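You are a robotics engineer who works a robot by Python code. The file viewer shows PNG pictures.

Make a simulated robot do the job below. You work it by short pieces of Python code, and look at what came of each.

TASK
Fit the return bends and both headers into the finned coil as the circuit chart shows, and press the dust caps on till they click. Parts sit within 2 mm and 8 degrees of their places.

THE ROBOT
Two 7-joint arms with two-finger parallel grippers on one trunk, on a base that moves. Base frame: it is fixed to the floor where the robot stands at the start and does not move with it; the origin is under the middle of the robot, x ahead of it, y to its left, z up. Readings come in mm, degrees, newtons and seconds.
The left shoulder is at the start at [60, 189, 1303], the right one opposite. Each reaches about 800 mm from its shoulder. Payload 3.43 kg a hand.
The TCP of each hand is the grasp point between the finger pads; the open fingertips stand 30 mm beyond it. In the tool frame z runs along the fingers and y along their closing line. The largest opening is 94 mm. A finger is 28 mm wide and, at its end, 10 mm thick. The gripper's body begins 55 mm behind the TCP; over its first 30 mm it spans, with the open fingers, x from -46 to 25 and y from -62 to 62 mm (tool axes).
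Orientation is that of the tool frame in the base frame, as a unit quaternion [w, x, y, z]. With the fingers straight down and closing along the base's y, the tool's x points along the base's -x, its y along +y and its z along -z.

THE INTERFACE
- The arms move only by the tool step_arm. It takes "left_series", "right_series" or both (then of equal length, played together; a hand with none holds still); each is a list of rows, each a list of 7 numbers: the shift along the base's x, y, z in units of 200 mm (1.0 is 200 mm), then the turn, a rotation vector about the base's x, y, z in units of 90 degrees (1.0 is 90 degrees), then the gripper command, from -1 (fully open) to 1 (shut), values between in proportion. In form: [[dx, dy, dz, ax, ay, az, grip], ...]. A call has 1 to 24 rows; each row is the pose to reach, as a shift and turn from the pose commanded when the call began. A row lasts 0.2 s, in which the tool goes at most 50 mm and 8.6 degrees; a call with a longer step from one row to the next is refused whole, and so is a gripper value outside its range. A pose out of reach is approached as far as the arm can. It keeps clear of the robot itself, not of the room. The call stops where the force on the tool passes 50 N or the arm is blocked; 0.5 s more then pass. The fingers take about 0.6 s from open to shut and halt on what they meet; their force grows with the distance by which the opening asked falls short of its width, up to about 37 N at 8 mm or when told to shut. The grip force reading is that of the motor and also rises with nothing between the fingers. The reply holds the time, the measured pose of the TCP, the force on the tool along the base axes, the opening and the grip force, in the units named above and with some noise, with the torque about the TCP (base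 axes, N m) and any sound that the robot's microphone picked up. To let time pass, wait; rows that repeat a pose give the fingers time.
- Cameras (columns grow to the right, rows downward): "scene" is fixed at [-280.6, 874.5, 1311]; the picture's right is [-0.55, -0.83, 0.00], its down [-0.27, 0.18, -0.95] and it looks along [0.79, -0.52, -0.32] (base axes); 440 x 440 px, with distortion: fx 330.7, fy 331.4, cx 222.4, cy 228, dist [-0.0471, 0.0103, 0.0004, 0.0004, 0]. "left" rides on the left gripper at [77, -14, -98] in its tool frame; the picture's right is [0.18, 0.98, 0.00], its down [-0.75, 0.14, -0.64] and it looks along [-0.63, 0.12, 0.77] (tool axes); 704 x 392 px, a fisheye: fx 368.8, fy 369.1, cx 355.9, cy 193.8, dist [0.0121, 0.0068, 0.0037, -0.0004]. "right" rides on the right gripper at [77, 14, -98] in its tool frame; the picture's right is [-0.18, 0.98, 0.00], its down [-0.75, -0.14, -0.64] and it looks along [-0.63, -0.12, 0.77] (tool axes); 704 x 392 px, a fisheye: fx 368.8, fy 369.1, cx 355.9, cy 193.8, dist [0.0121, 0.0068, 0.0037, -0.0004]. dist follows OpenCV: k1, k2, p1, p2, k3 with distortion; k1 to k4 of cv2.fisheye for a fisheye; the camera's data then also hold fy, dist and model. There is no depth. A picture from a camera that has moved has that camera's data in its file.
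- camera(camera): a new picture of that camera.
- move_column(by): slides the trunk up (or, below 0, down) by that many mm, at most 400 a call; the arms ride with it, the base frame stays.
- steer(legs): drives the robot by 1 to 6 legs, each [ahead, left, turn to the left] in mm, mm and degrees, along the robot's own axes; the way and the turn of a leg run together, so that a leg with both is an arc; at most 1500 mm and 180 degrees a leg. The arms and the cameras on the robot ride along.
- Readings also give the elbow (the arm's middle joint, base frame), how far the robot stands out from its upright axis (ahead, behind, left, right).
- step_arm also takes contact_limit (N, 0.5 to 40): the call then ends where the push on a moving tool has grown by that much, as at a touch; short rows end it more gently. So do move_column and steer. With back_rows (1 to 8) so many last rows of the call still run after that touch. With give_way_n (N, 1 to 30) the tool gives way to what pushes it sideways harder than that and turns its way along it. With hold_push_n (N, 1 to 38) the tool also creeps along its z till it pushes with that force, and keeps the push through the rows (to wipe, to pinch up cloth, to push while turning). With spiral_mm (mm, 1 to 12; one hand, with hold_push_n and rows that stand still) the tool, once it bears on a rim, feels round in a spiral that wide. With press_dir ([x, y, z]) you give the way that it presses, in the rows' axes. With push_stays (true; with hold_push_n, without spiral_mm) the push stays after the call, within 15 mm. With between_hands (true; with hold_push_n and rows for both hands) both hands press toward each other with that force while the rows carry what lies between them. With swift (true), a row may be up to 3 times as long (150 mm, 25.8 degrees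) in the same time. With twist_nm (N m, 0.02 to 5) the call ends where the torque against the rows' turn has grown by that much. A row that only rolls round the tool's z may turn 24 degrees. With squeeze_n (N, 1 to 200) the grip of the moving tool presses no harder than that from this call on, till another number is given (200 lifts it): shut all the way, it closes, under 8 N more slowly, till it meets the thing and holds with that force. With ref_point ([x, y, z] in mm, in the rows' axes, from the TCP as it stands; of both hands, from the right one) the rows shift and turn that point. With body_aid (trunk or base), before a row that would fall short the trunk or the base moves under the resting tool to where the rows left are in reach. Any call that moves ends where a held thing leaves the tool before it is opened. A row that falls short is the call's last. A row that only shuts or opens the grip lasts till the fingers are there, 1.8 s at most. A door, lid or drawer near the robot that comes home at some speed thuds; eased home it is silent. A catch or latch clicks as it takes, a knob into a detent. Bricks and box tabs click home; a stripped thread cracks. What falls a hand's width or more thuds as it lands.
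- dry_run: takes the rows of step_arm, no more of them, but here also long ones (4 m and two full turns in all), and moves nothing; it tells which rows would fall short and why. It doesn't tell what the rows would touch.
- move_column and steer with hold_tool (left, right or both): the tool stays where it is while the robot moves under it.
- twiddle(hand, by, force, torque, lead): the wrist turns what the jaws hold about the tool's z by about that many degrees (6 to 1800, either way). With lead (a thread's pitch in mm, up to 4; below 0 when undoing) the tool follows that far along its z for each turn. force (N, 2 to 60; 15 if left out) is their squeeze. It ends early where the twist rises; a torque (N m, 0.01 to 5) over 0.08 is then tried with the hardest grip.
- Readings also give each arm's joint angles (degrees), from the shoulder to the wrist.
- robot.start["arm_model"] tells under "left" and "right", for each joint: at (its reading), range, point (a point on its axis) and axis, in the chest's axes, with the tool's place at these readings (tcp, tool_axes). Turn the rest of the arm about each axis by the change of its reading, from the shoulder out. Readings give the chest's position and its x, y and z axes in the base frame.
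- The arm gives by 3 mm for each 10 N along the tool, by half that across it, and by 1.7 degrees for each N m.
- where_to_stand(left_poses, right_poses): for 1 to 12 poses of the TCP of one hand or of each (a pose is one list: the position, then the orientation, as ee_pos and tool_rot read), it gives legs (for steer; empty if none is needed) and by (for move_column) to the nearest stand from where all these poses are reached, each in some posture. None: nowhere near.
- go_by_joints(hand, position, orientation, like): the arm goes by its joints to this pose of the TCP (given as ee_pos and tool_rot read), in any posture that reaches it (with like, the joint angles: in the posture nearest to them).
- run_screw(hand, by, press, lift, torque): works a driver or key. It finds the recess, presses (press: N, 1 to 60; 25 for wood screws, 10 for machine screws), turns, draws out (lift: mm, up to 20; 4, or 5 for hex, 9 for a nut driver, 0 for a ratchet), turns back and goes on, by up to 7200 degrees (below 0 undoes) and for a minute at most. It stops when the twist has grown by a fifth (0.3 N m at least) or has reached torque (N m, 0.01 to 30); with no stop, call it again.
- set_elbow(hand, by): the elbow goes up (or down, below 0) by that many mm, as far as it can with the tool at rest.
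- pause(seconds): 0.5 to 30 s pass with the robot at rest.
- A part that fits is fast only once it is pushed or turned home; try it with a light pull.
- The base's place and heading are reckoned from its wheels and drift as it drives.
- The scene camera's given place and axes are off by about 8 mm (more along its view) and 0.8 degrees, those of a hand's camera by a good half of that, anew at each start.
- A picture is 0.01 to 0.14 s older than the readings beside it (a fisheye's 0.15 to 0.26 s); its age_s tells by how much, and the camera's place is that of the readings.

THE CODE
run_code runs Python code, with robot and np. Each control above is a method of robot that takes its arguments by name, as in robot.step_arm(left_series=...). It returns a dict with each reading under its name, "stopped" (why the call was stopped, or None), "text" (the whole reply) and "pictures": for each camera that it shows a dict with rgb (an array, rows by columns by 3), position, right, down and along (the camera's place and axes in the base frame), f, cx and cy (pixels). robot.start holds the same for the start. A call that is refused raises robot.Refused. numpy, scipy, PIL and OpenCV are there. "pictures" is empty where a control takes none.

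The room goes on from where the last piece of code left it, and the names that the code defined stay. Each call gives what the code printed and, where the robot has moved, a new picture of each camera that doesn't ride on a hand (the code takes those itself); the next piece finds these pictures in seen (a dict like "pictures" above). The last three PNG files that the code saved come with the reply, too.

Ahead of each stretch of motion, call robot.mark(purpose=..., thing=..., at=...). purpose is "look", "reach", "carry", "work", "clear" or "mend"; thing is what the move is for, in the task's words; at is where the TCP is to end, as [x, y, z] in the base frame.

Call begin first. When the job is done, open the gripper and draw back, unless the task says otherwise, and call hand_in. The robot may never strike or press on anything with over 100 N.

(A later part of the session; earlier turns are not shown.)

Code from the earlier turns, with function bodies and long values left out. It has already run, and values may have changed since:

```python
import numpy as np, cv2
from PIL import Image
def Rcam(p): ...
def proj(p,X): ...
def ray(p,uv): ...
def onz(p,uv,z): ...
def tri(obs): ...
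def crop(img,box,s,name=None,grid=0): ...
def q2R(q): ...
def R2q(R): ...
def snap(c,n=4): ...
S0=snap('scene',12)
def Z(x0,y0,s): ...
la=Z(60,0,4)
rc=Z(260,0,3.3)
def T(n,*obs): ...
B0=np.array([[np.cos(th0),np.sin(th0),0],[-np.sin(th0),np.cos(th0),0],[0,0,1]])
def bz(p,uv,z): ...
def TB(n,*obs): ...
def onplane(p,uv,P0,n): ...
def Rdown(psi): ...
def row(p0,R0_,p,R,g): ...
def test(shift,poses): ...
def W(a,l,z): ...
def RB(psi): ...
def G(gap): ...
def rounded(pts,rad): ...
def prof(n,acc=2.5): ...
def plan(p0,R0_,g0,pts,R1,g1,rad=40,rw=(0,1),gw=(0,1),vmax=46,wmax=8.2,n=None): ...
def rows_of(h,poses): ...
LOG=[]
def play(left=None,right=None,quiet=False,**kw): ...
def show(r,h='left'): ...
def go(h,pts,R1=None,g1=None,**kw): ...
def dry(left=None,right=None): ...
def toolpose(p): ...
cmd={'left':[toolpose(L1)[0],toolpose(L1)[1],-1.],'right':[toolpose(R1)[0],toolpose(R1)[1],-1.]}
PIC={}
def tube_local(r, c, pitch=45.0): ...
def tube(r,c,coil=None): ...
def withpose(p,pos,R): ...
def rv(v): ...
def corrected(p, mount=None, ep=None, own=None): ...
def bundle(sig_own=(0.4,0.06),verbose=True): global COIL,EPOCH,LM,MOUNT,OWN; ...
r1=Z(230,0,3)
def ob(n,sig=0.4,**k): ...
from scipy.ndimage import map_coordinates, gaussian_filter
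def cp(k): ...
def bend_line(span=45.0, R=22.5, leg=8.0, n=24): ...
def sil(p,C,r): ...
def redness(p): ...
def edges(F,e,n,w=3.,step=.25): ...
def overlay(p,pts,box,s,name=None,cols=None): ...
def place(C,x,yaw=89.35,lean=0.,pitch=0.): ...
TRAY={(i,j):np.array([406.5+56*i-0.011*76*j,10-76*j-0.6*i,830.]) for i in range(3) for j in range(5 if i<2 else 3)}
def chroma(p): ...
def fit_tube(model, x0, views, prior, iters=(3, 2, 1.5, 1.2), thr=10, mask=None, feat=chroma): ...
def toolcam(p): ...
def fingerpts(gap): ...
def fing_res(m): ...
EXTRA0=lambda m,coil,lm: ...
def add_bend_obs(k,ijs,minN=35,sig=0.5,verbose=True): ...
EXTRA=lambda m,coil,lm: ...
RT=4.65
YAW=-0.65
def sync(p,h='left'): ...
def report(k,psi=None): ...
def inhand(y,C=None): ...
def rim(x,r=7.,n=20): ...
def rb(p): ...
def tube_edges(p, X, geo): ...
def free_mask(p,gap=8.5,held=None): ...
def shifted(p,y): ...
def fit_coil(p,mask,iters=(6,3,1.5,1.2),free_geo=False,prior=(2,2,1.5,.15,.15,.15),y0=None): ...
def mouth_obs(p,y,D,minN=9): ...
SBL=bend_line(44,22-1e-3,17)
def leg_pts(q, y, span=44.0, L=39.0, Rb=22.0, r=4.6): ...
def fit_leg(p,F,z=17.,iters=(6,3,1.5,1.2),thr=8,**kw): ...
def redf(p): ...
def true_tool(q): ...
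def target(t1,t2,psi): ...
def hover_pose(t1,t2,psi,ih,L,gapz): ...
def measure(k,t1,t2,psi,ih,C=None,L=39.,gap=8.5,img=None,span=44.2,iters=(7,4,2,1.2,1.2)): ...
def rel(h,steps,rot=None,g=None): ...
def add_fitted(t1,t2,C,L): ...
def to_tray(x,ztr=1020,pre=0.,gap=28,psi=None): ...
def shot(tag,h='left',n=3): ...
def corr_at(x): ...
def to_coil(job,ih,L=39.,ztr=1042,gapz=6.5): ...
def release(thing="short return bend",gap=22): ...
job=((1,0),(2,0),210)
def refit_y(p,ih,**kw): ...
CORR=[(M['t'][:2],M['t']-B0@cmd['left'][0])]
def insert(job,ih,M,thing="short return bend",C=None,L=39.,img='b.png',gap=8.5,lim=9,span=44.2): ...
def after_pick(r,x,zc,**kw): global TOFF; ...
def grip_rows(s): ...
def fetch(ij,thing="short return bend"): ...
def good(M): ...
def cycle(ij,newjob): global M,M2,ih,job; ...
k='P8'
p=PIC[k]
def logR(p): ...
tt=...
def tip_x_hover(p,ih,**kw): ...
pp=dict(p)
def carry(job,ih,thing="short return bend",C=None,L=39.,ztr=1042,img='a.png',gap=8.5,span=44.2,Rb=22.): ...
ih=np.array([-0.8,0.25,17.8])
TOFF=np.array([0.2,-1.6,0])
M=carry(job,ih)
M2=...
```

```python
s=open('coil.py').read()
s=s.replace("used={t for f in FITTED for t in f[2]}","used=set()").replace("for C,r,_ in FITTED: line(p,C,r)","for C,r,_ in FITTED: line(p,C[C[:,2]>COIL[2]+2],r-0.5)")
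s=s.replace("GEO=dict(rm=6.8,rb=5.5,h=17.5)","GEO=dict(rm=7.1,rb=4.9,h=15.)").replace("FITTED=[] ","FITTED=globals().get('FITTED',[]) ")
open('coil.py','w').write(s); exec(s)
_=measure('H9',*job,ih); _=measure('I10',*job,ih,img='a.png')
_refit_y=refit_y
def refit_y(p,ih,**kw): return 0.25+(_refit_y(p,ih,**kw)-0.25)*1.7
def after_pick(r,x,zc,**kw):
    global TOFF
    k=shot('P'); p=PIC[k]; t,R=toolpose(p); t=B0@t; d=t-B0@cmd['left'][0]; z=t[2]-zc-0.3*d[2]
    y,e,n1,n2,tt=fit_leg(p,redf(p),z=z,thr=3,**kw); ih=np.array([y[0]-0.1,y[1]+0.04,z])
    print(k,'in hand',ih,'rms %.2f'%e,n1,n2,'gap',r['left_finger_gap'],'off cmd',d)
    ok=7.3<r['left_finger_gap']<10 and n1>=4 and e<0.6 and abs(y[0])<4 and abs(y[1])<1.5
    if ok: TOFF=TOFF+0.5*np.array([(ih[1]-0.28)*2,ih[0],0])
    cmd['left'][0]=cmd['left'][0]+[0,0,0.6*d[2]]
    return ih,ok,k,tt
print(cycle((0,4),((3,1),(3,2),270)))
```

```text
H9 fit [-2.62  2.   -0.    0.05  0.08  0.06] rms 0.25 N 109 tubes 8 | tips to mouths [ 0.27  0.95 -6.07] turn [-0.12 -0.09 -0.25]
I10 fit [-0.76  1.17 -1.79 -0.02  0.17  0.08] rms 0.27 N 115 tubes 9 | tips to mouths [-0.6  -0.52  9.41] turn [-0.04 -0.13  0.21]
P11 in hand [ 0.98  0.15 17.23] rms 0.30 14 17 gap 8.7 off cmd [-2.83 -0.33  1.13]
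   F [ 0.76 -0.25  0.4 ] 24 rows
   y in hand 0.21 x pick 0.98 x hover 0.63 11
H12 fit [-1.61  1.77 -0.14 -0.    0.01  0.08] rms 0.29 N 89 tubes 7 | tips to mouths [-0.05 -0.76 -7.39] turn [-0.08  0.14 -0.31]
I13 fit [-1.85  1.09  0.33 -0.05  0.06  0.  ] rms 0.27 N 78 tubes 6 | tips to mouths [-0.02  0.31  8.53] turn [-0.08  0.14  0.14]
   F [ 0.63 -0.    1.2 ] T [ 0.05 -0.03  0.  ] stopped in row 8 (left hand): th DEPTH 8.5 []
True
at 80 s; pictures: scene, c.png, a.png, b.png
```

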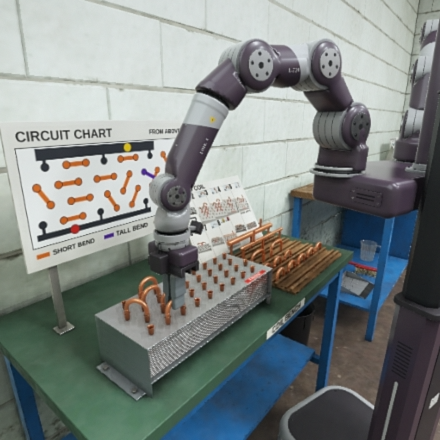

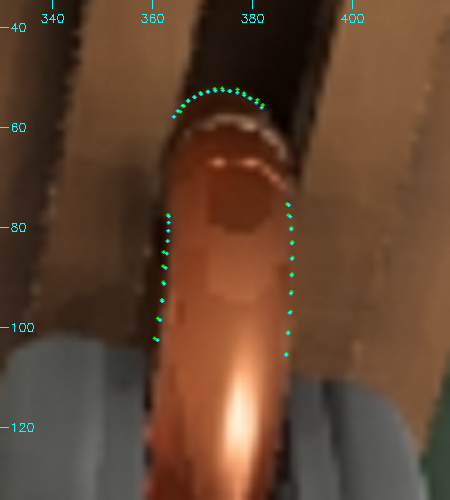

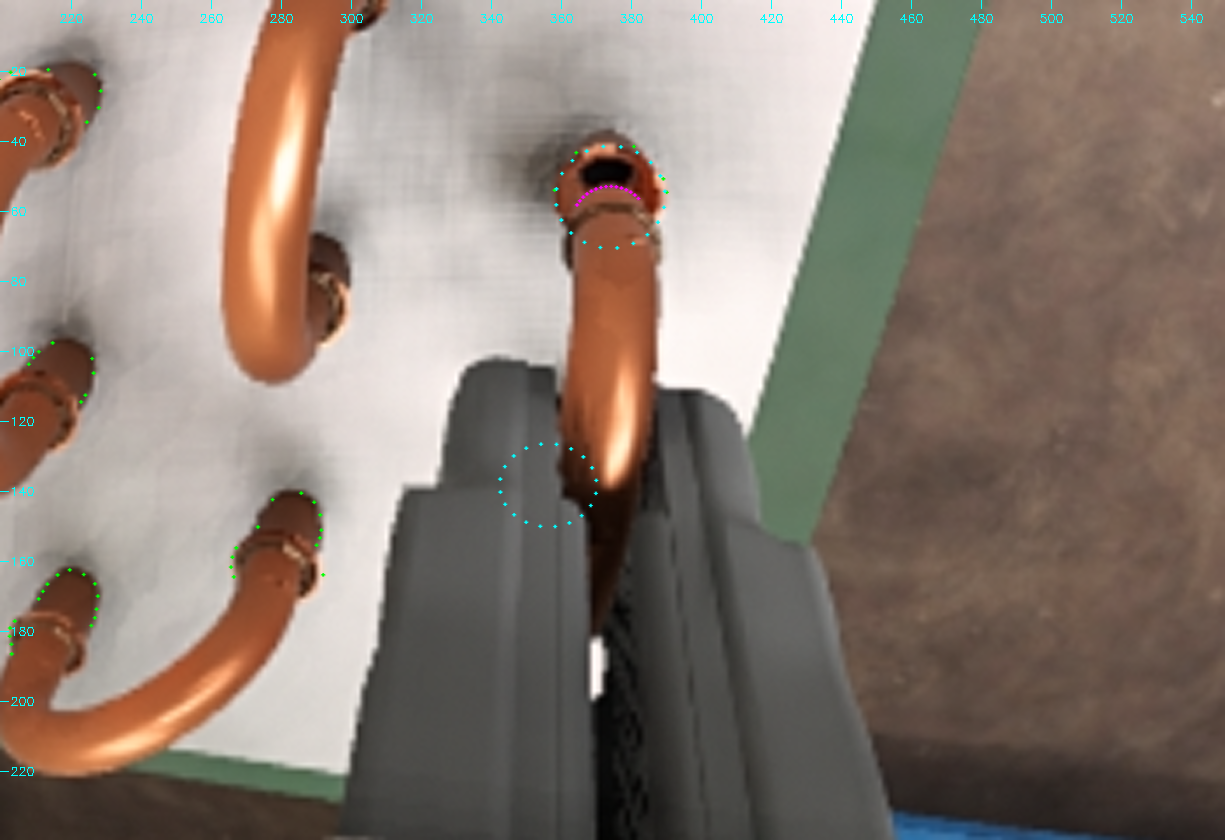

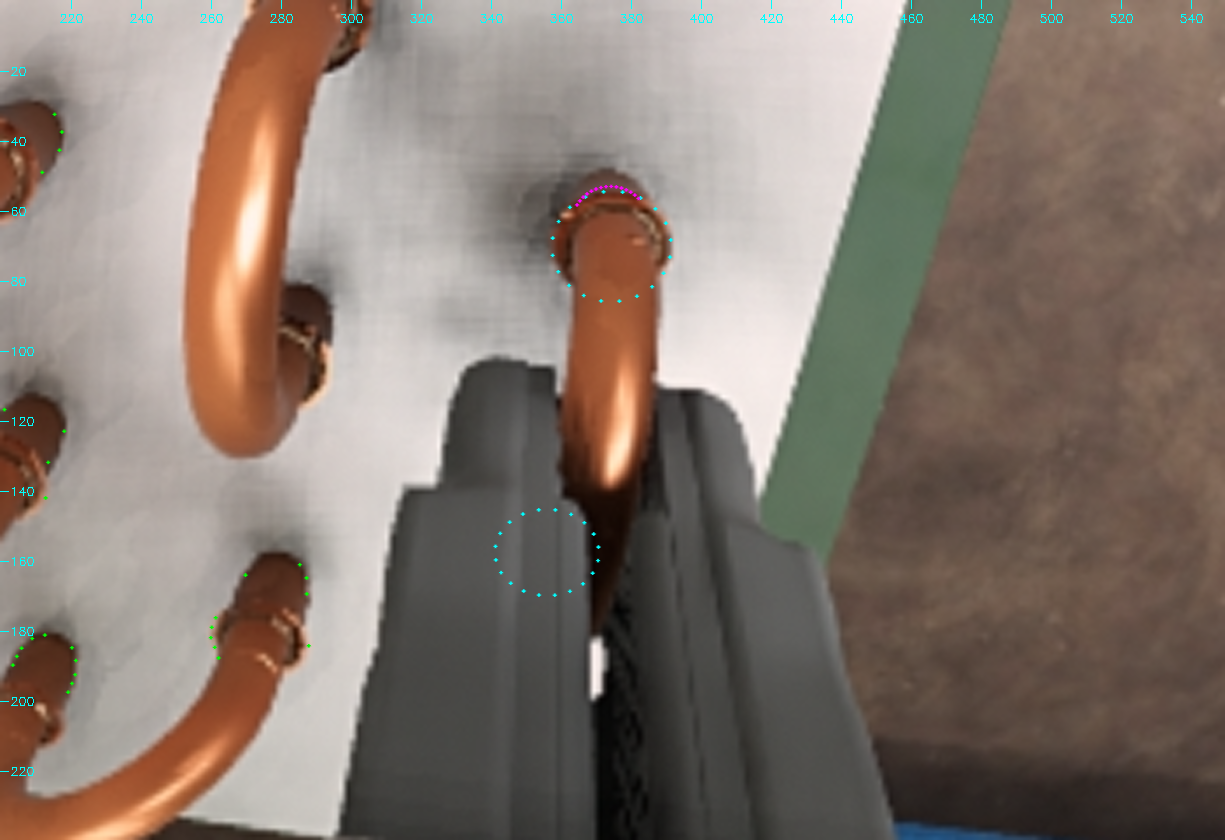

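```python
q=cp('S0'); A_=764.
ll,zz=np.meshgrid(np.arange(680,120,-0.5),np.arange(1310,960,-0.5))
u=proj(q,np.c_[A_+0.012*(ll.ravel()-400),ll.ravel(),zz.ravel()]).reshape(*ll.shape,2).astype(np.float32)
chart=np.clip(cv2.remap(S0['rgb'],u[...,0],u[...,1],cv2.INTER_CUBIC),0,255).astype(np.uint8)
print(cycle((1,0),((1,3),(1,4),270)))
Image.fromarray(chart).save('c.png')
```

```text
P14 in hand [ 0.08 -0.24 18.03] rms 0.32 14 12 gap 8.6 off cmd [-0.91 -0.25  1.47]
   F [ 0.66 -0.22  0.6 ] 18 rows
   y in hand -0.18 x pick 0.08 x hover -0.8 11
H15 fit [-1.94  1.2  -0.2  -0.04 -0.02 -0.12] rms 0.32 N 142 tubes 10 | tips to mouths [-1.17 -0.4  -5.89] turn [ 0.1   0.21 -0.11]
I16 fit [-1.72  1.14 -1.02 -0.04 -0.04 -0.05] rms 0.33 N 136 tubes 9 | tips to mouths [0.3  0.34 9.31] turn [ 0.03  0.06 -0.15]
   F [-0.54  0.6   1.5 ] T [0.03 0.04 0.  ] stopped in row 8 (left hand): th DEPTH 9.3 []
True
at 92 s; pictures: scene, a.png, b.png, c.png
```

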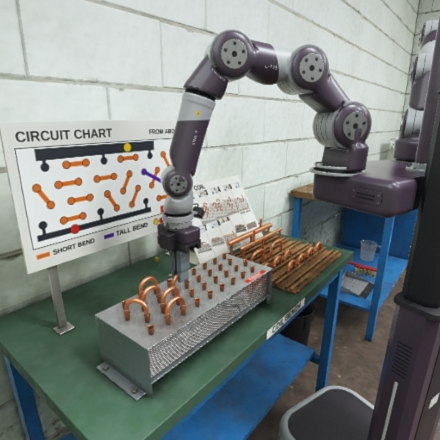

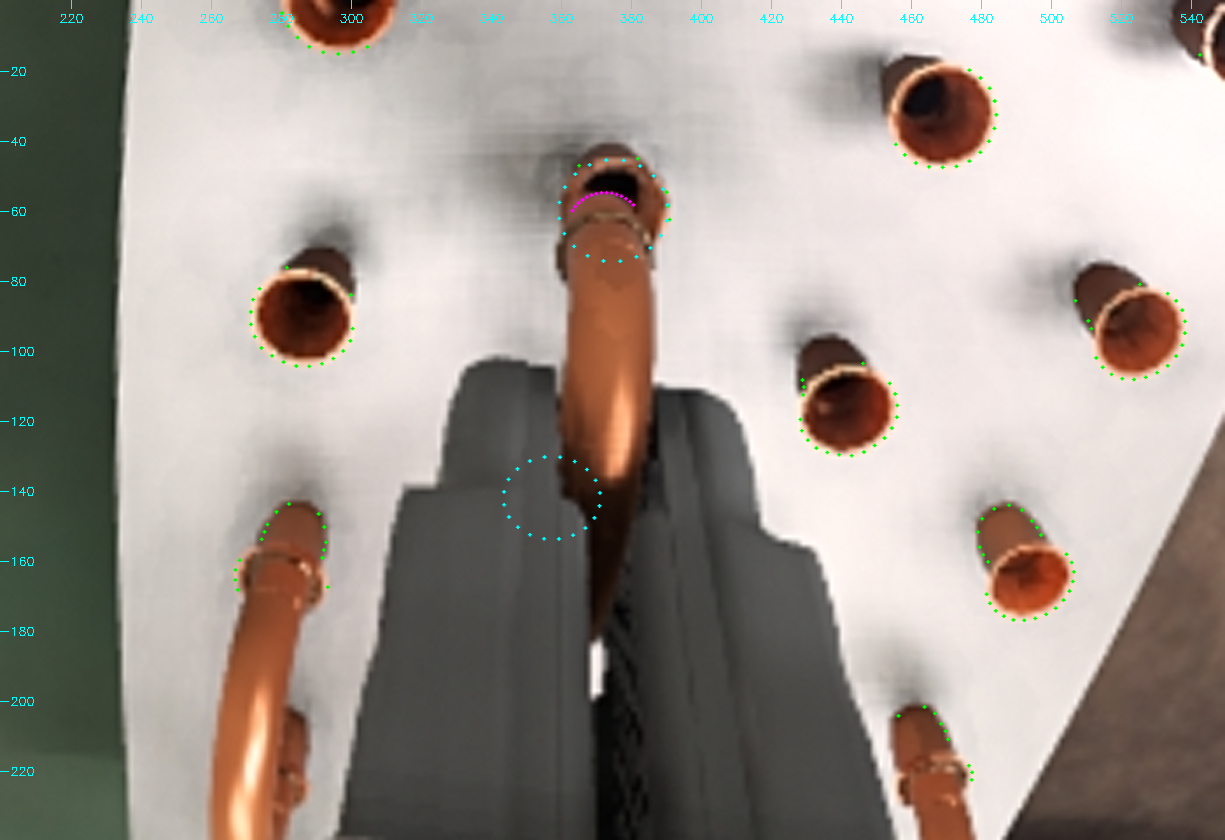

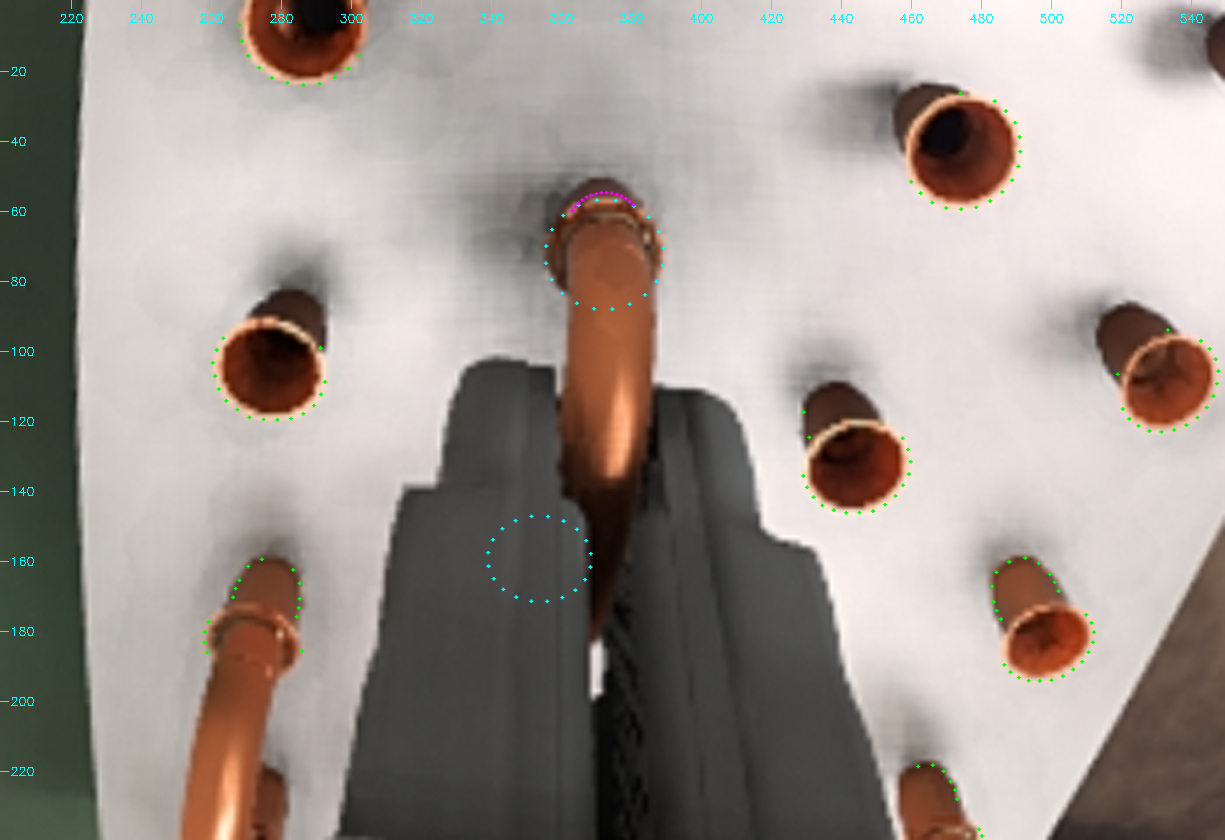

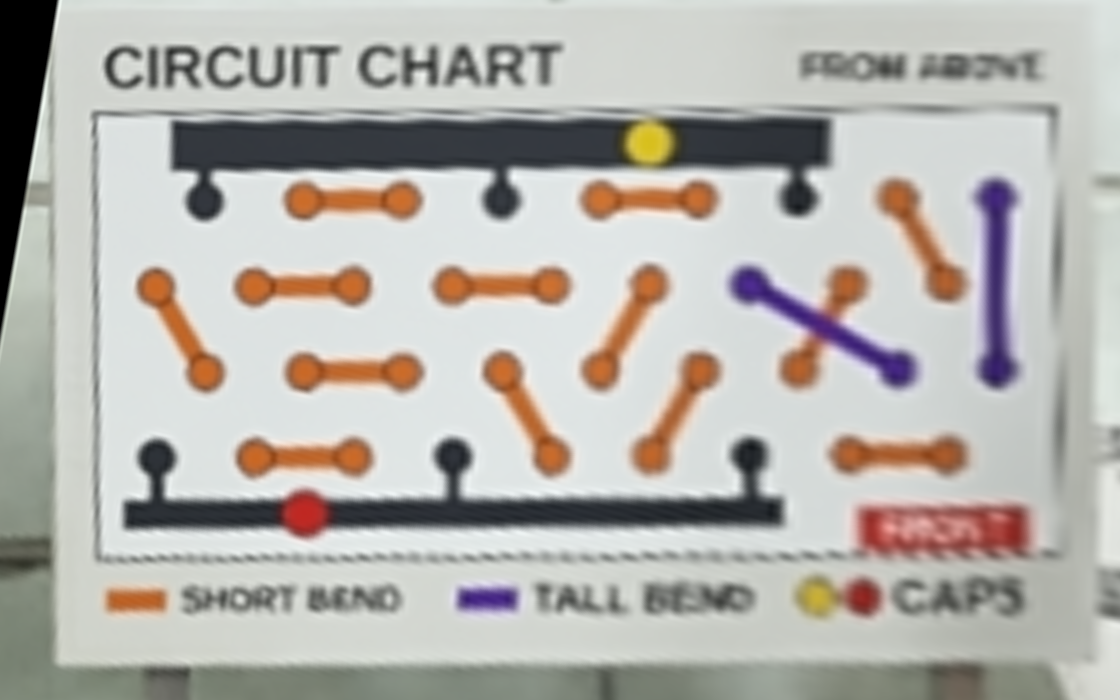

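```python
ok=cycle((1,1),((0,4),(0,5),270)); print(ok)
if ok: ok=cycle((1,2),((2,3),(3,4),210)); print(ok)
```

```text
P17 in hand [ 0.36  0.19 17.65] rms 0.30 15 16 gap 8.7 off cmd [ 0.13 -1.43  1.08]
   F [0.1  0.92 1.8 ] 18 rows
   y in hand 0.08 x pick 0.36 x hover -0.64 6
H18 fit [-0.83  1.56  0.95 -0.35 -0.08 -0.07] rms 0.27 N 195 tubes 10 | tips to mouths [-1.16  1.97 -6.78] turn [ 0.23  0.13 -0.08]
I19 fit [-1.13  0.86 -0.14 -0.2  -0.06 -0.06] rms 0.28 N 176 tubes 10 | tips to mouths [-0.24 -0.14  7.37] turn [ 0.18  0.19 -0.06]
   F [ 1.39 -2.15  2.1 ] T [-0.08 -0.06 -0.03] stopped in row 8 (left hand): th DEPTH 7.4 []
True
P20 in hand [-0.86  0.77 17.05] rms 0.33 10 13 gap 8.4 off cmd [-0.57  0.08  0.39]
   F [ 1.23 -0.73  0.5 ] 18 rows
   y in hand 0.59 x pick -0.86 x hover -1.63 13
H21 fit [-2.41 -0.18  1.15 -0.01 -0.2  -0.05] rms 0.30 N 342 tubes 20 | tips to mouths [ 0.72 -0.96 -5.16] turn [-0.01  0.15 -0.36]
I22 fit [-1.26  1.18 -0.71  0.09 -0.09 -0.05] rms 0.31 N 310 tubes 19 | tips to mouths [-0.34  0.53  9.23] turn [-0.08  0.06  0.24]
   F [-1.93  2.44  2.5 ] T [ 0.1   0.1  -0.05] stopped in row 8 (left hand): th DEPTH 9.2 []
True
at 114 s; pictures: scene, c.png, a.png, b.png
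```

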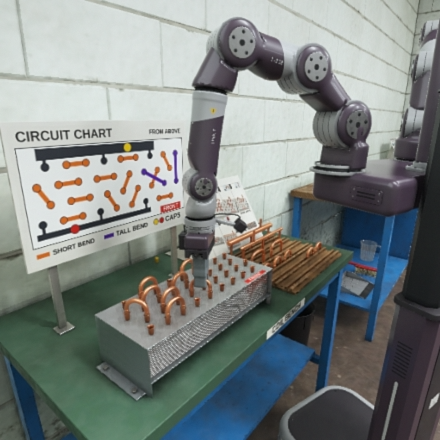

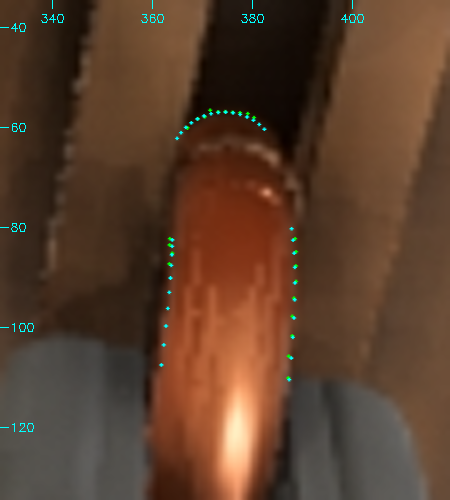

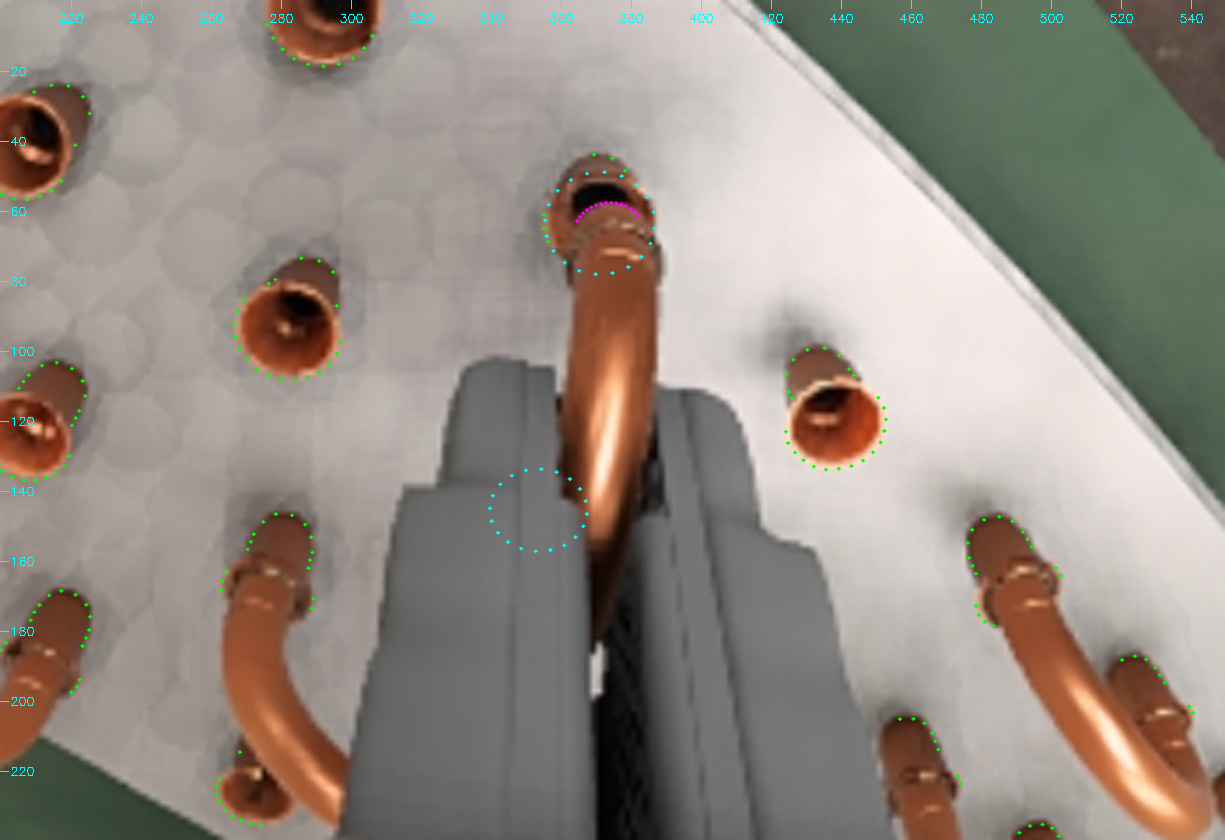

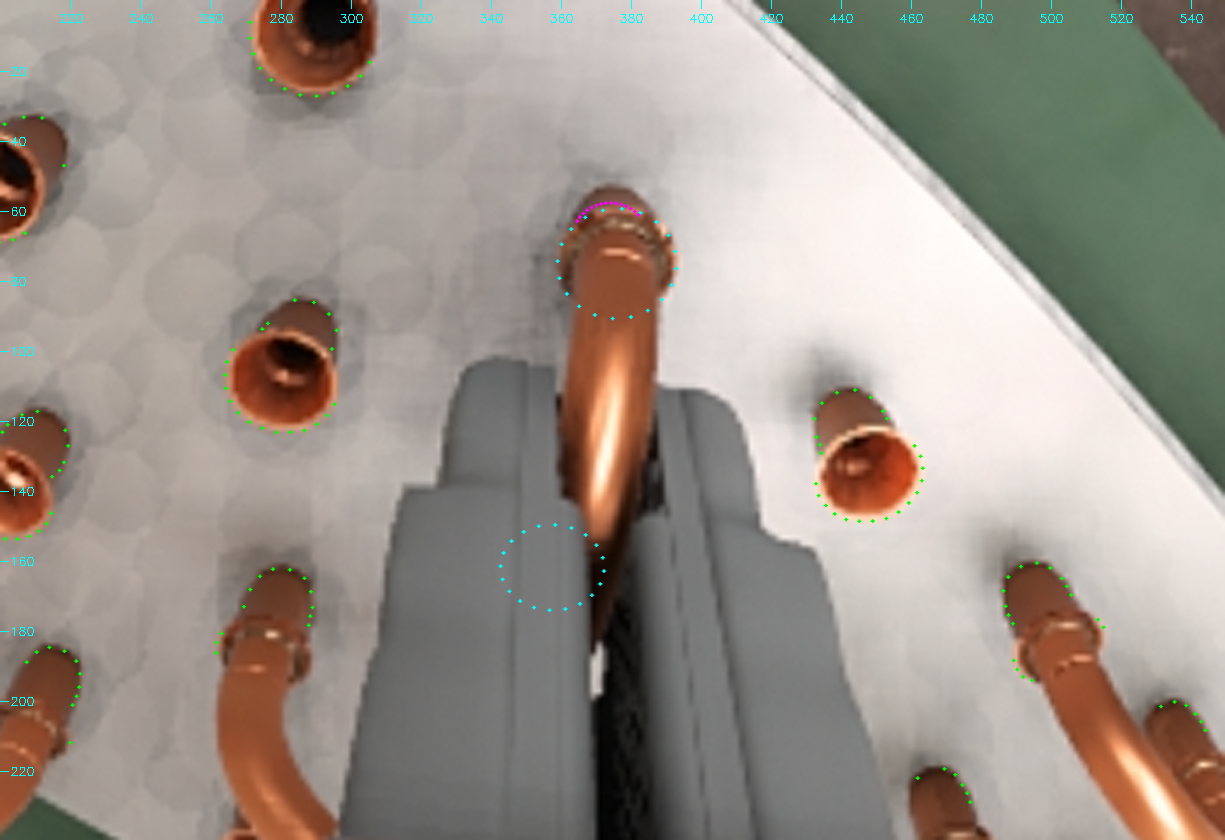

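```python
ok=cycle((1,3),((1,5),(2,4),330)); print(ok)
if ok: ok=cycle((1,4),((2,5),(3,5),330)); print(ok)
```

```text
left hand would fall short: row 16, 17 (row 16: joint 5 at its end (1 is at the shoulder); short by 22.0 mm and 0.0 degrees; another posture of the arm reaches the last pose; with body_aid the robot looks for a place from which the rows are in reach)
PICK?
False
at 115 s; pictures: scene
```

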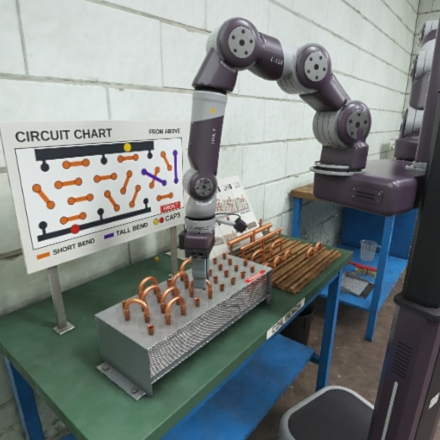

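```python
for l_ in LOG[-12:]: print(l_['t'],B0@np.array(l_['left_ee_pos']),l_['left_joint angles'],l_['chest position'][2])
def to_tray(x,ztr=1020,pre=0.,gap=28,psi=None,am=0,rw=(0.1,0.8),zm=0,vmax=46):
    p=B0@cmd['left'][0]; psi=270+YAW if psi is None else psi
    pts=[W(p[0],p[1],ztr+5)]
    a_mid=am+(max(478,0.5*(p[0]+x[0])) if x[1]>-100 else max(470,0.5*(p[0]+x[0])))
    pts+=[W(a_mid,110,ztr+zm)]
    pts+=[W(x[0],x[1],x[2]+70),W(x[0],x[1],x[2]+pre)]
    return go('left',pts,RB(psi),G(gap),rad=[28,80,42],rw=rw,gw=(0.1,0.5),vmax=vmax)
x=TRAY[1,3]+[0.6,0.3,16.5]-TOFF
for am,rw in [(0,(0.1,0.55)),(25,(0.1,.8)),(50,(0.1,.8)),(80,(.1,.8)),(50,(.1,.6))]:
    s=grip_rows(to_tray(x,gap=27,am=am,rw=rw)); print(am,rw,len(s),dry(s)[:90])
```

```text
85.6 [463.73  10.6  864.1 ] [-8.6, 38.8, 70.3, 87.0, 0.3, -16.4, 116.4] 1299.8
89.5 [532.23 405.37 994.1 ] [69.9, 43.0, 25.3, 93.0, 0.6, 18.7, 37.5] 1301.1
91.7 [529.82 404.17 979.4 ] [70.0, 45.1, 26.0, 91.6, 0.4, 17.2, 37.7] 1301.0
92.3 [529.98 404.33 977.8 ] [69.9, 45.1, 26.1, 91.7, 0.5, 17.0, 37.6] 1301.1
96.9 [463.04 -64.56 864.1 ] [-25.2, 29.4, 84.9, 65.9, 40.3, -0.5, 92.9] 1299.5
100.4 [568.23 336.8  992.9 ] [58.5, 51.5, 6.8, 110.3, 0.3, 11.3, 49.2] 1303.2
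102.4 [567.57 339.24 979.4 ] [59.0, 53.6, 7.4, 108.6, 1.0, 10.3, 47.9] 1303.6
103.1 [566.66 339.97 978.3 ] [59.1, 53.7, 7.4, 108.5, 1.0, 10.3, 47.9] 1303.2
107.9 [ 463.62 -140.99  862.3 ] [-35.5, 47.8, 54.5, 78.2, 2.6, -0.9, 141.0] 1300.6
112.1 [472.2  396.77 991.4 ] [76.5, 44.1, 19.0, 107.4, 0.2, 9.4, -28.5] 1303.8
114.3 [471.98 394.53 978.5 ] [76.1, 46.3, 19.8, 106.0, -0.8, 7.9, -27.6] 1303.7
114.9 [473.05 392.06 977.1 ] [75.9, 46.2, 19.9, 106.1, -1.1, 7.8, -27.1] 1303.7
0 (0.1, 0.55) 21 every row is in reach
25 (0.1, 0.8) 20 every row is in reach
50 (0.1, 0.8) 20 every row is in reach
80 (0.1, 0.8) 21 every row is in reach
50 (0.1, 0.6) 20 every row is in reach
at 115 s; pictures: scene
```

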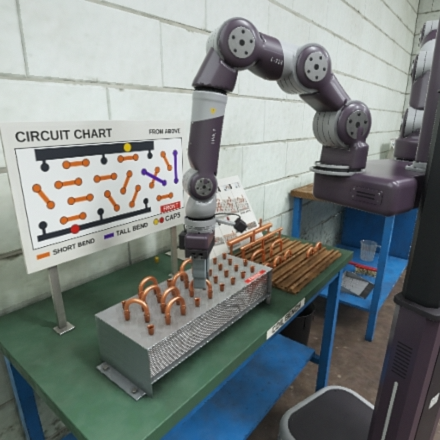

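```python
def fetch(ij,thing="short return bend"):
    x=TRAY[ij]+[0.6,0.3,16.5]-TOFF
    for am,rw in [(40,(0.1,.7)),(65,(.1,.6)),(20,(.1,.55))]:
        s=grip_rows(to_tray(x,gap=27,am=am,rw=rw)); d=dry(s)
        if 'every row' in d: break
    else: print(d); return None,False
    robot.mark(purpose="reach",thing=thing,at=list(W(*x)))
    r=play(s,quiet=True)
    if r['stopped']: show(r); return None,False
    ih,ok,k,tt=after_pick(r,x,846.6); print('   F',B0@np.array(r['left_ft_force']),len(s),'rows',r['left_joint angles'])
    overlay(PIC[k],[tt,leg_pts(toolcam(PIC[k]),ih)[0]],(330,35,420,135),5,'c.png')
    return ih,ok
def to_coil(job,ih,L=39.,ztr=1042,gapz=6.5):
    x,az=hover_pose(*job,ih,L,gapz); x=x-corr_at(x); p=B0@cmd['left'][0]
    for am in (35,60,10,85):
        a_mid=max(478+am,0.5*(p[0]+x[0]))
        pts=[W(p[0],p[1],p[2]+75),W(a_mid,max(40,p[1]+60),ztr),W(x[0],x[1],ztr),W(*x)]
        s=go('left',pts,RB(az),rad=[45,70,min(36,ztr-x[2]-12)],rw=(0.15,0.9))
        if 'every row' in dry(s): break
    return s,x
def cycle(ij,newjob,released=False):
    global job,ih,M,M2
    if not released:
        assert M2['err'][2]>6.5
        add_fitted(*job[:2],SBL,39); release()
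    M2=dict(err=[0,0,0])
    job=newjob; ih,ok=fetch(ij)
    if not ok: print('PICK?'); return False
    M=carry(job,ih)
    if not good(M): print('HOVER?'); return False
    M2=insert(job,ih,M); return M2['err'][2]>6.5
ok=cycle((1,3),((1,5),(2,4),330),released=True); print(ok)
if ok: ok=cycle((1,4),((2,5),(3,5),330)); print(ok)
```

```text
P23 in hand [ 0.58  0.5  18.38] rms 0.30 12 15 gap 8.5 off cmd [-0.76 -1.15  3.01]
   F [-0.19 -1.2   0.8 ] 20 rows [-42.8, 59.1, 35.9, 77.4, -2.1, 7.6, 152.8]
   y in hand 0.32 x pick 0.58 x hover 0.33 12
H24 fit [-1.51  1.51  1.69  0.13 -0.04  0.04] rms 0.33 N 350 tubes 25 | tips to mouths [-0.66 -0.11 -6.05] turn [ 0.09 -0.07  0.01]
I25 fit [-2.12  0.96 -0.31 -0.02  0.11 -0.  ] rms 0.33 N 329 tubes 24 | tips to mouths [-0.05 -0.18  7.49] turn [-0.27 -0.22  0.  ]
   F [ 0.47 -0.16  2.  ] T [ 0.05  0.03 -0.01] stopped in row 8 (left hand): th DEPTH 7.5 []
True
P26 in hand [-0.32  0.05 16.56] rms 0.24 15 15 gap 8.6 off cmd [-1.61 -0.32  0.56]
   F [ 0.   0.  -0.2] 21 rows [-48.0, 62.0, 41.0, 52.8, -0.6, 24.3, 156.5]
   y in hand 0.10 x pick -0.32 x hover -0.46 13
H27 fit [-2.14  1.53 -0.17  0.08 -0.1   0.09] rms 0.30 N 279 tubes 25 | tips to mouths [ 0.59 -0.3  -6.74] turn [-0.39  0.09  0.01]
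I28 fit [-2.   -0.02 -0.98  0.09 -0.18 -0.01] rms 0.30 N 269 tubes 22 | tips to mouths [-0.42  0.61  7.53] turn [-0.48  0.17  0.01]
   F [-0.25  0.82  0.5 ] T [0.02 0.03 0.02] stopped in row 6 (left hand): th DEPTH 7.5 []
True
at 141 s; pictures: scene, c.png, a.png, b.png
```

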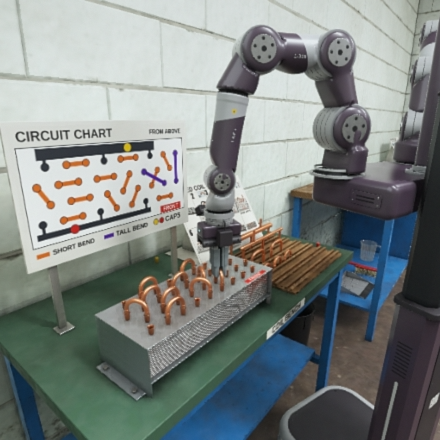

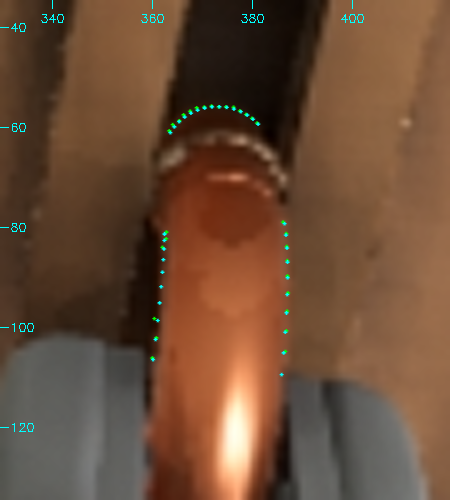

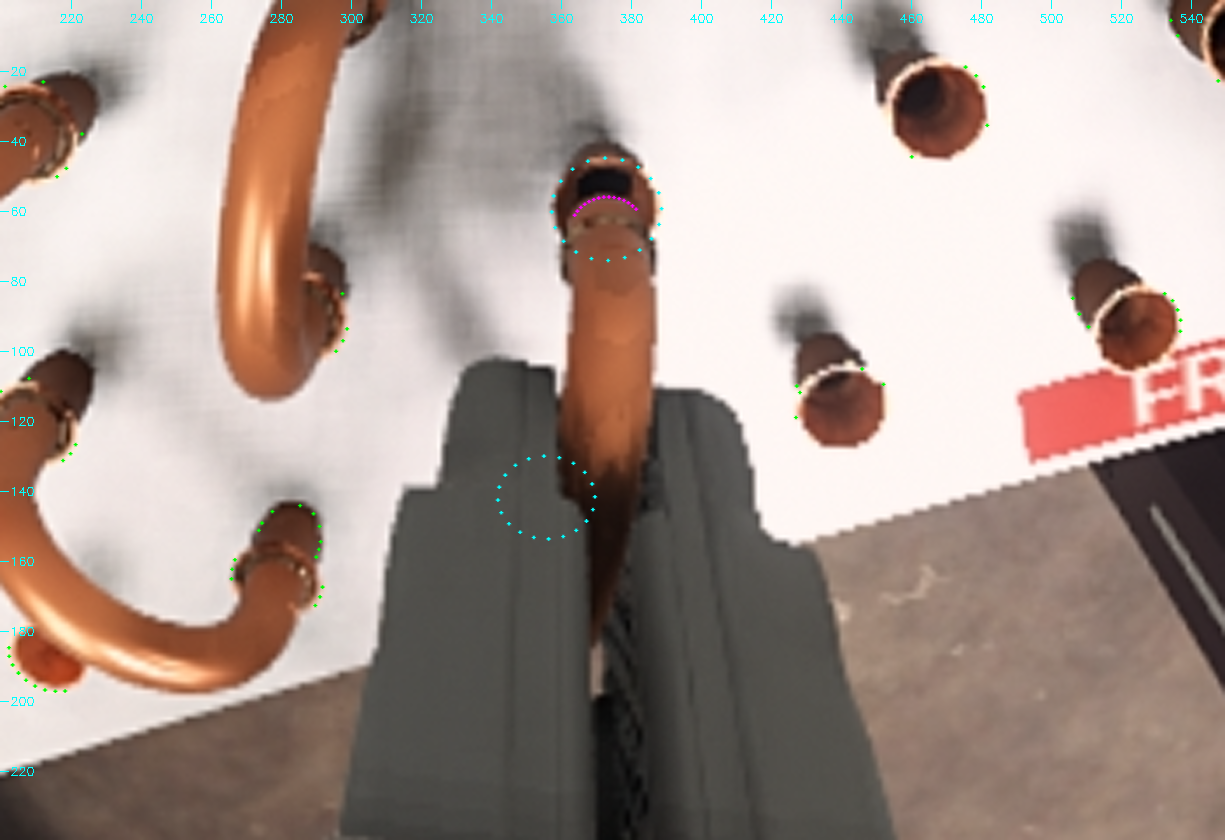

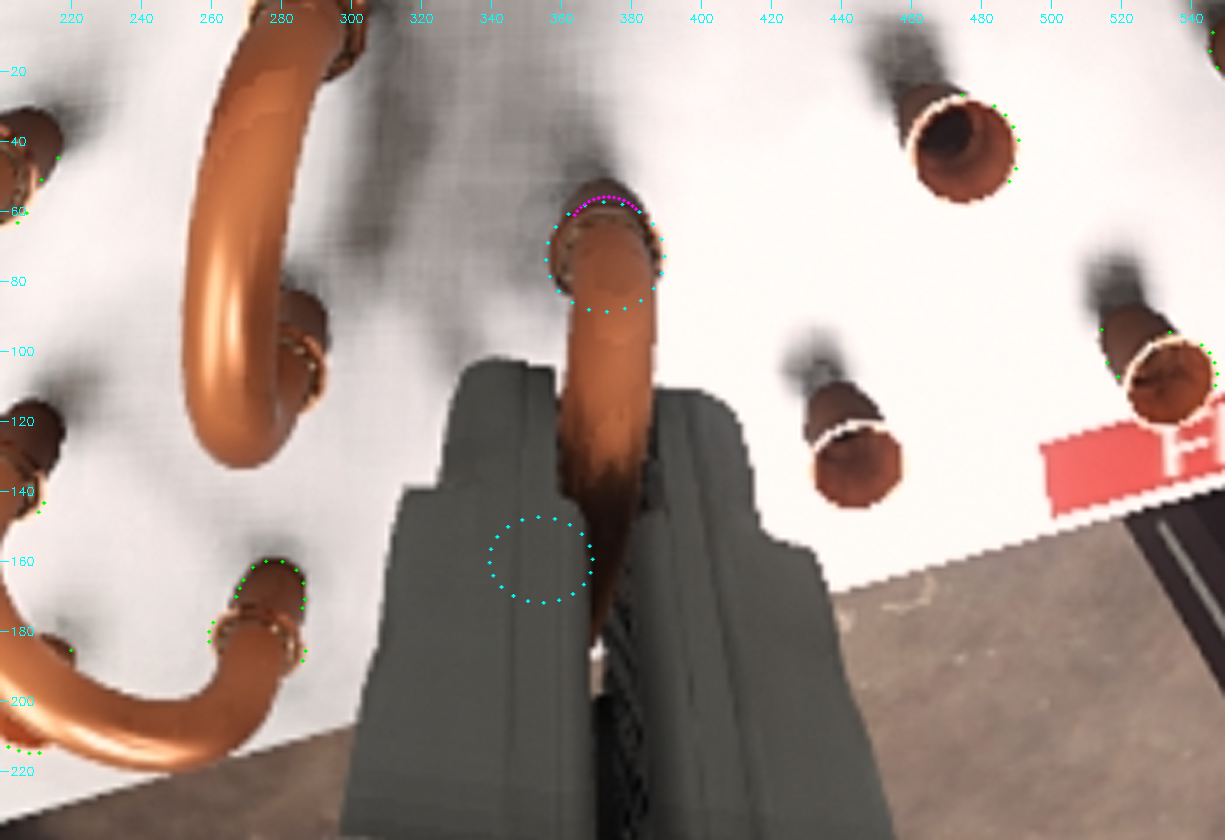

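```python
views=[cp('R0'),cp('L0'),cp('R1'),corrected(PIC['P17']),corrected(PIC['P20']),corrected(PIC['P23']),cp('A1')]
for nm,o in dict(t0=[('L0',la(915,430)),('R1',r1(975,72))],t1=[('R0',rc(660,650)),('R1',r1(680,192))]).items(): print(nm,tri([(cp(k),u) for k,u in o])[0])
TALL={}
for j,l0 in enumerate((-7,-115)):
    y,e,N,_=fit_tube(lambda y:(place(bend_line(y[3],y[4],25),y[:3]),RT),[573.5-j*1.2,l0,868,76.5,18],views,[3,4,6,1,4],iters=(8,6,4,3,2,1.2,1.2)); print(y,e,N); TALL[j]=y
o=[]
for p,box in ((views[0],(380,100,600,270)),(views[2],(380,0,620,110))):
    o.append(overlay(p,[sil(p,place(bend_line(y[3],y[4],25),y[:3]),RT)[0] for y in TALL.values()],box,5,'a.png' if len(o)==0 else 'b.png'))
p=views[4]; overlay(p,[sil(p,place(bend_line(y[3],y[4],25),y[:3]),RT)[0] for y in TALL.values()],(0,0,400,300),3.4,'c.png');
```

```text
t0 [586.39 -28.2  838.8 ]
t1 [ 569.86 -157.17  872.5 ]
[573.26 -15.43 870.25  95.38  22.04] 0.3323099089182916 145
[ 571.99 -114.49  869.35   78.47    0.  ] 0.31810459216478015 72
at 141 s; pictures: a.png, b.png, c.png
```

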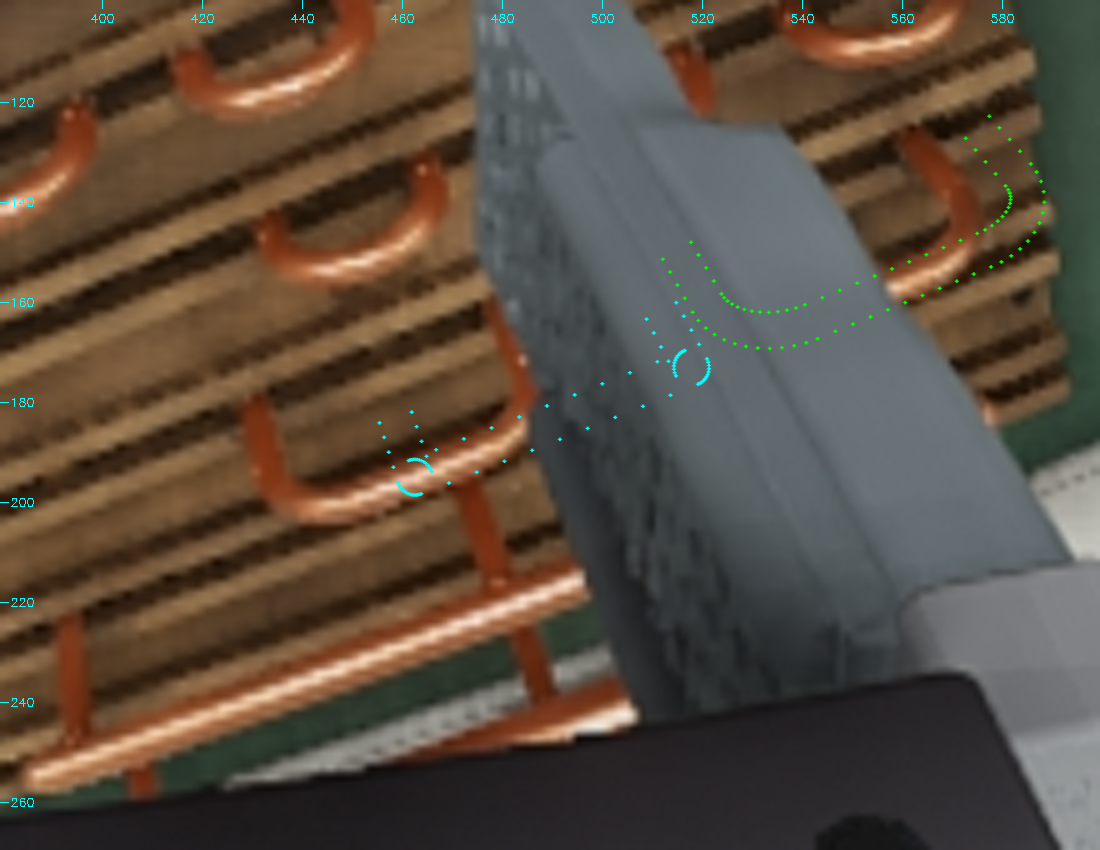

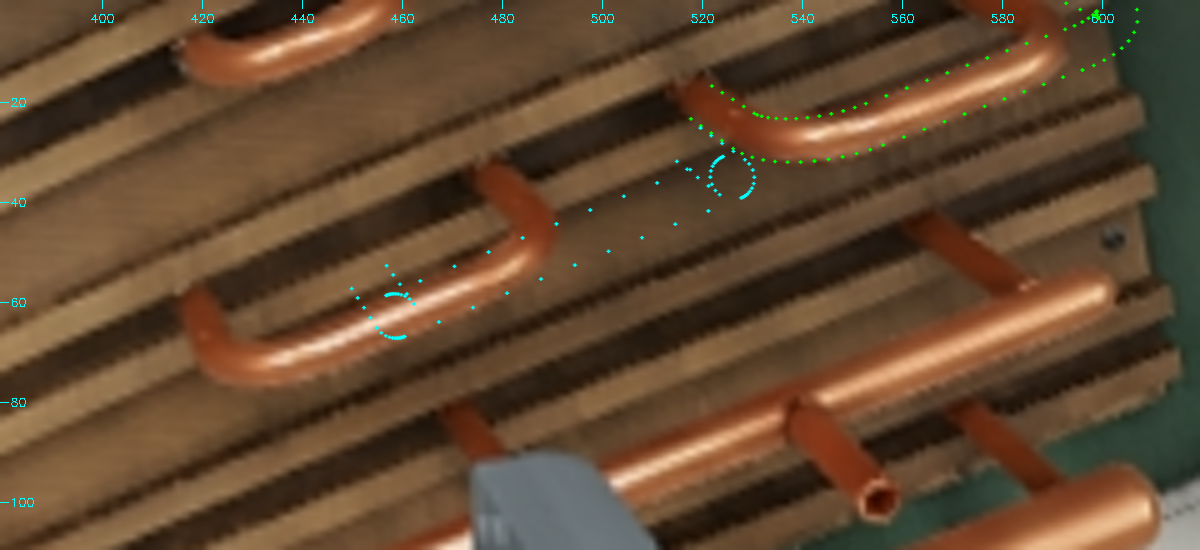

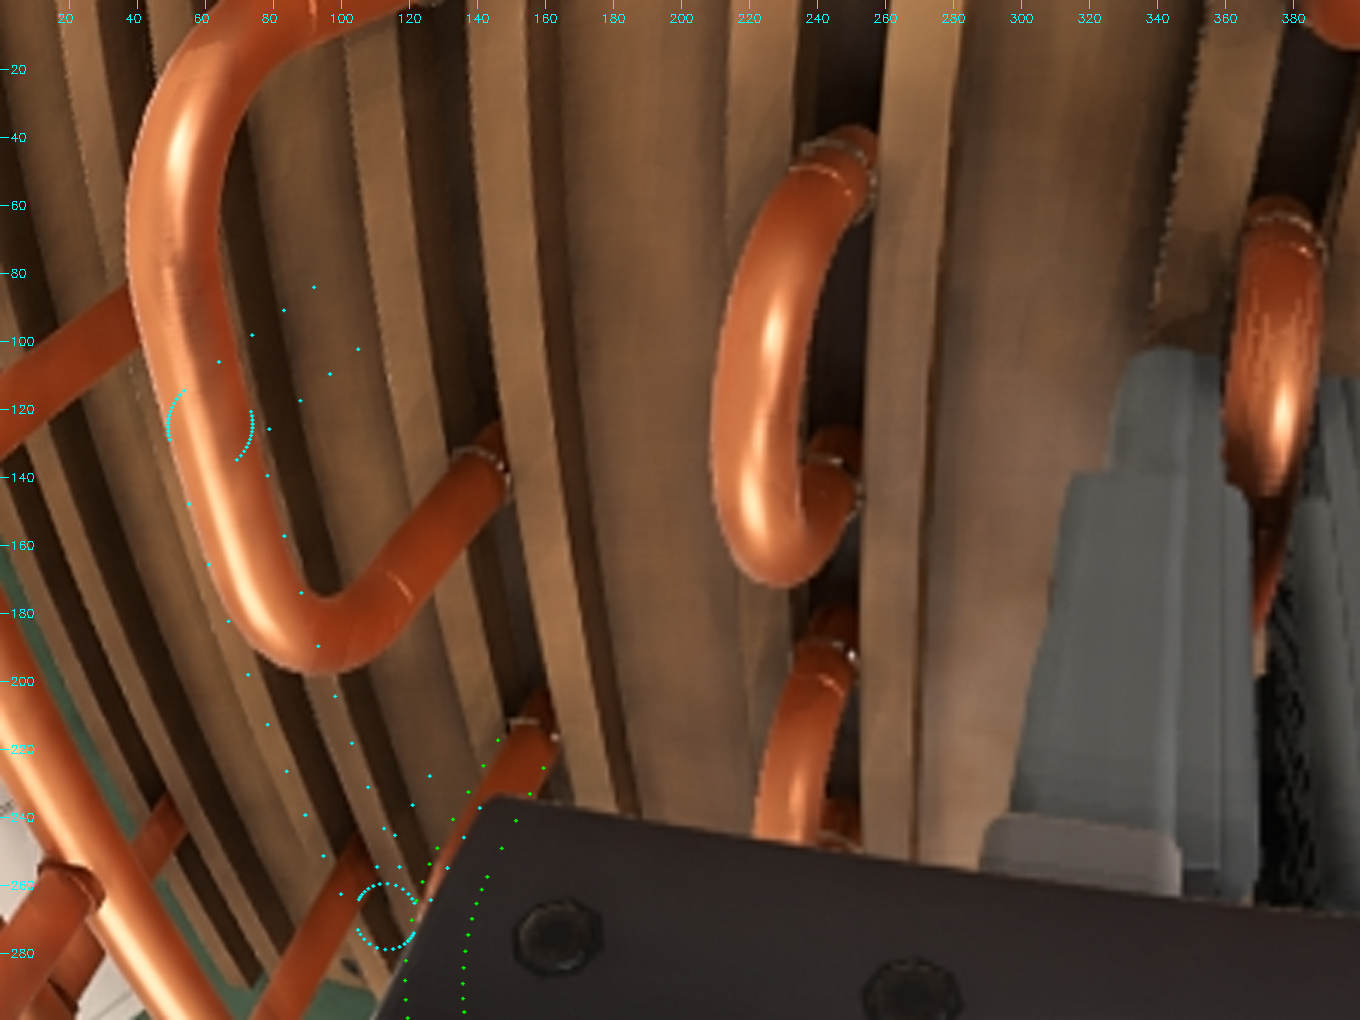

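```python
for j,l0 in enumerate((-25,-157)):
    y,e,N,_=fit_tube(lambda y:(place(bend_line(y[3],y[4],25),y[:3]),RT),[573.3-j*1.5,l0,870,76.5,21],views,[3,4,6,1,2],iters=(6,4,3,2,1.2,1.2)); print(y,e,N); TALL[j]=y
ok=cycle((2,0),((1,7),(2,6),330)); print(ok)
if ok: ok=cycle((2,1),((0,7),(1,8),210)); print(ok)
```

```text
[573.38 -24.33 870.09  77.46  24.49] 0.29721385244015136 242
Traceback (most recent call last):
  File "code49", line 3, in <module>
    y,e,N,_=fit_tube(lambda y:(place(bend_line(y[3],y[4],25),y[:3]),RT),[573.3-j*1.5,l0,870,76.5,21],views,[3,4,6,1,2],iters=(6,4,3,2,1.2,1.2)); print(y,e,N); TALL[j]=y
            ~~~~~~~~^^^^^^^^^^^^^^^^^^^^^^^^^^^^^^^^^^^^^^^^^^^^^^^^^^^^^^^^^^^^^^^^^^^^^^^^^^^^^^^^^^^^^^^^^^^^^^^^^^^^^^^^^^^^^^^^^^^^^^^^^^^
  File "code17", line 15, in fit_tube
    s_=least_squares(f,x,loss='soft_l1',f_scale=1.); x=s_.x
  File "code17", line 14, in f
    C,r=model(y); return np.concatenate([(((sil(p,C,r)[0]-t)*n).sum(1)[ok])/0.5 for p,t,n,ok in data]+[(y-np.array(x0))/np.array(prior)])
                                            ~~~~~~~~~~~~~^~
ValueError: operands could not be broadcast together with shapes (66,2) (86,2)
at 141 s; pictures: none, as the robot has not moved
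```

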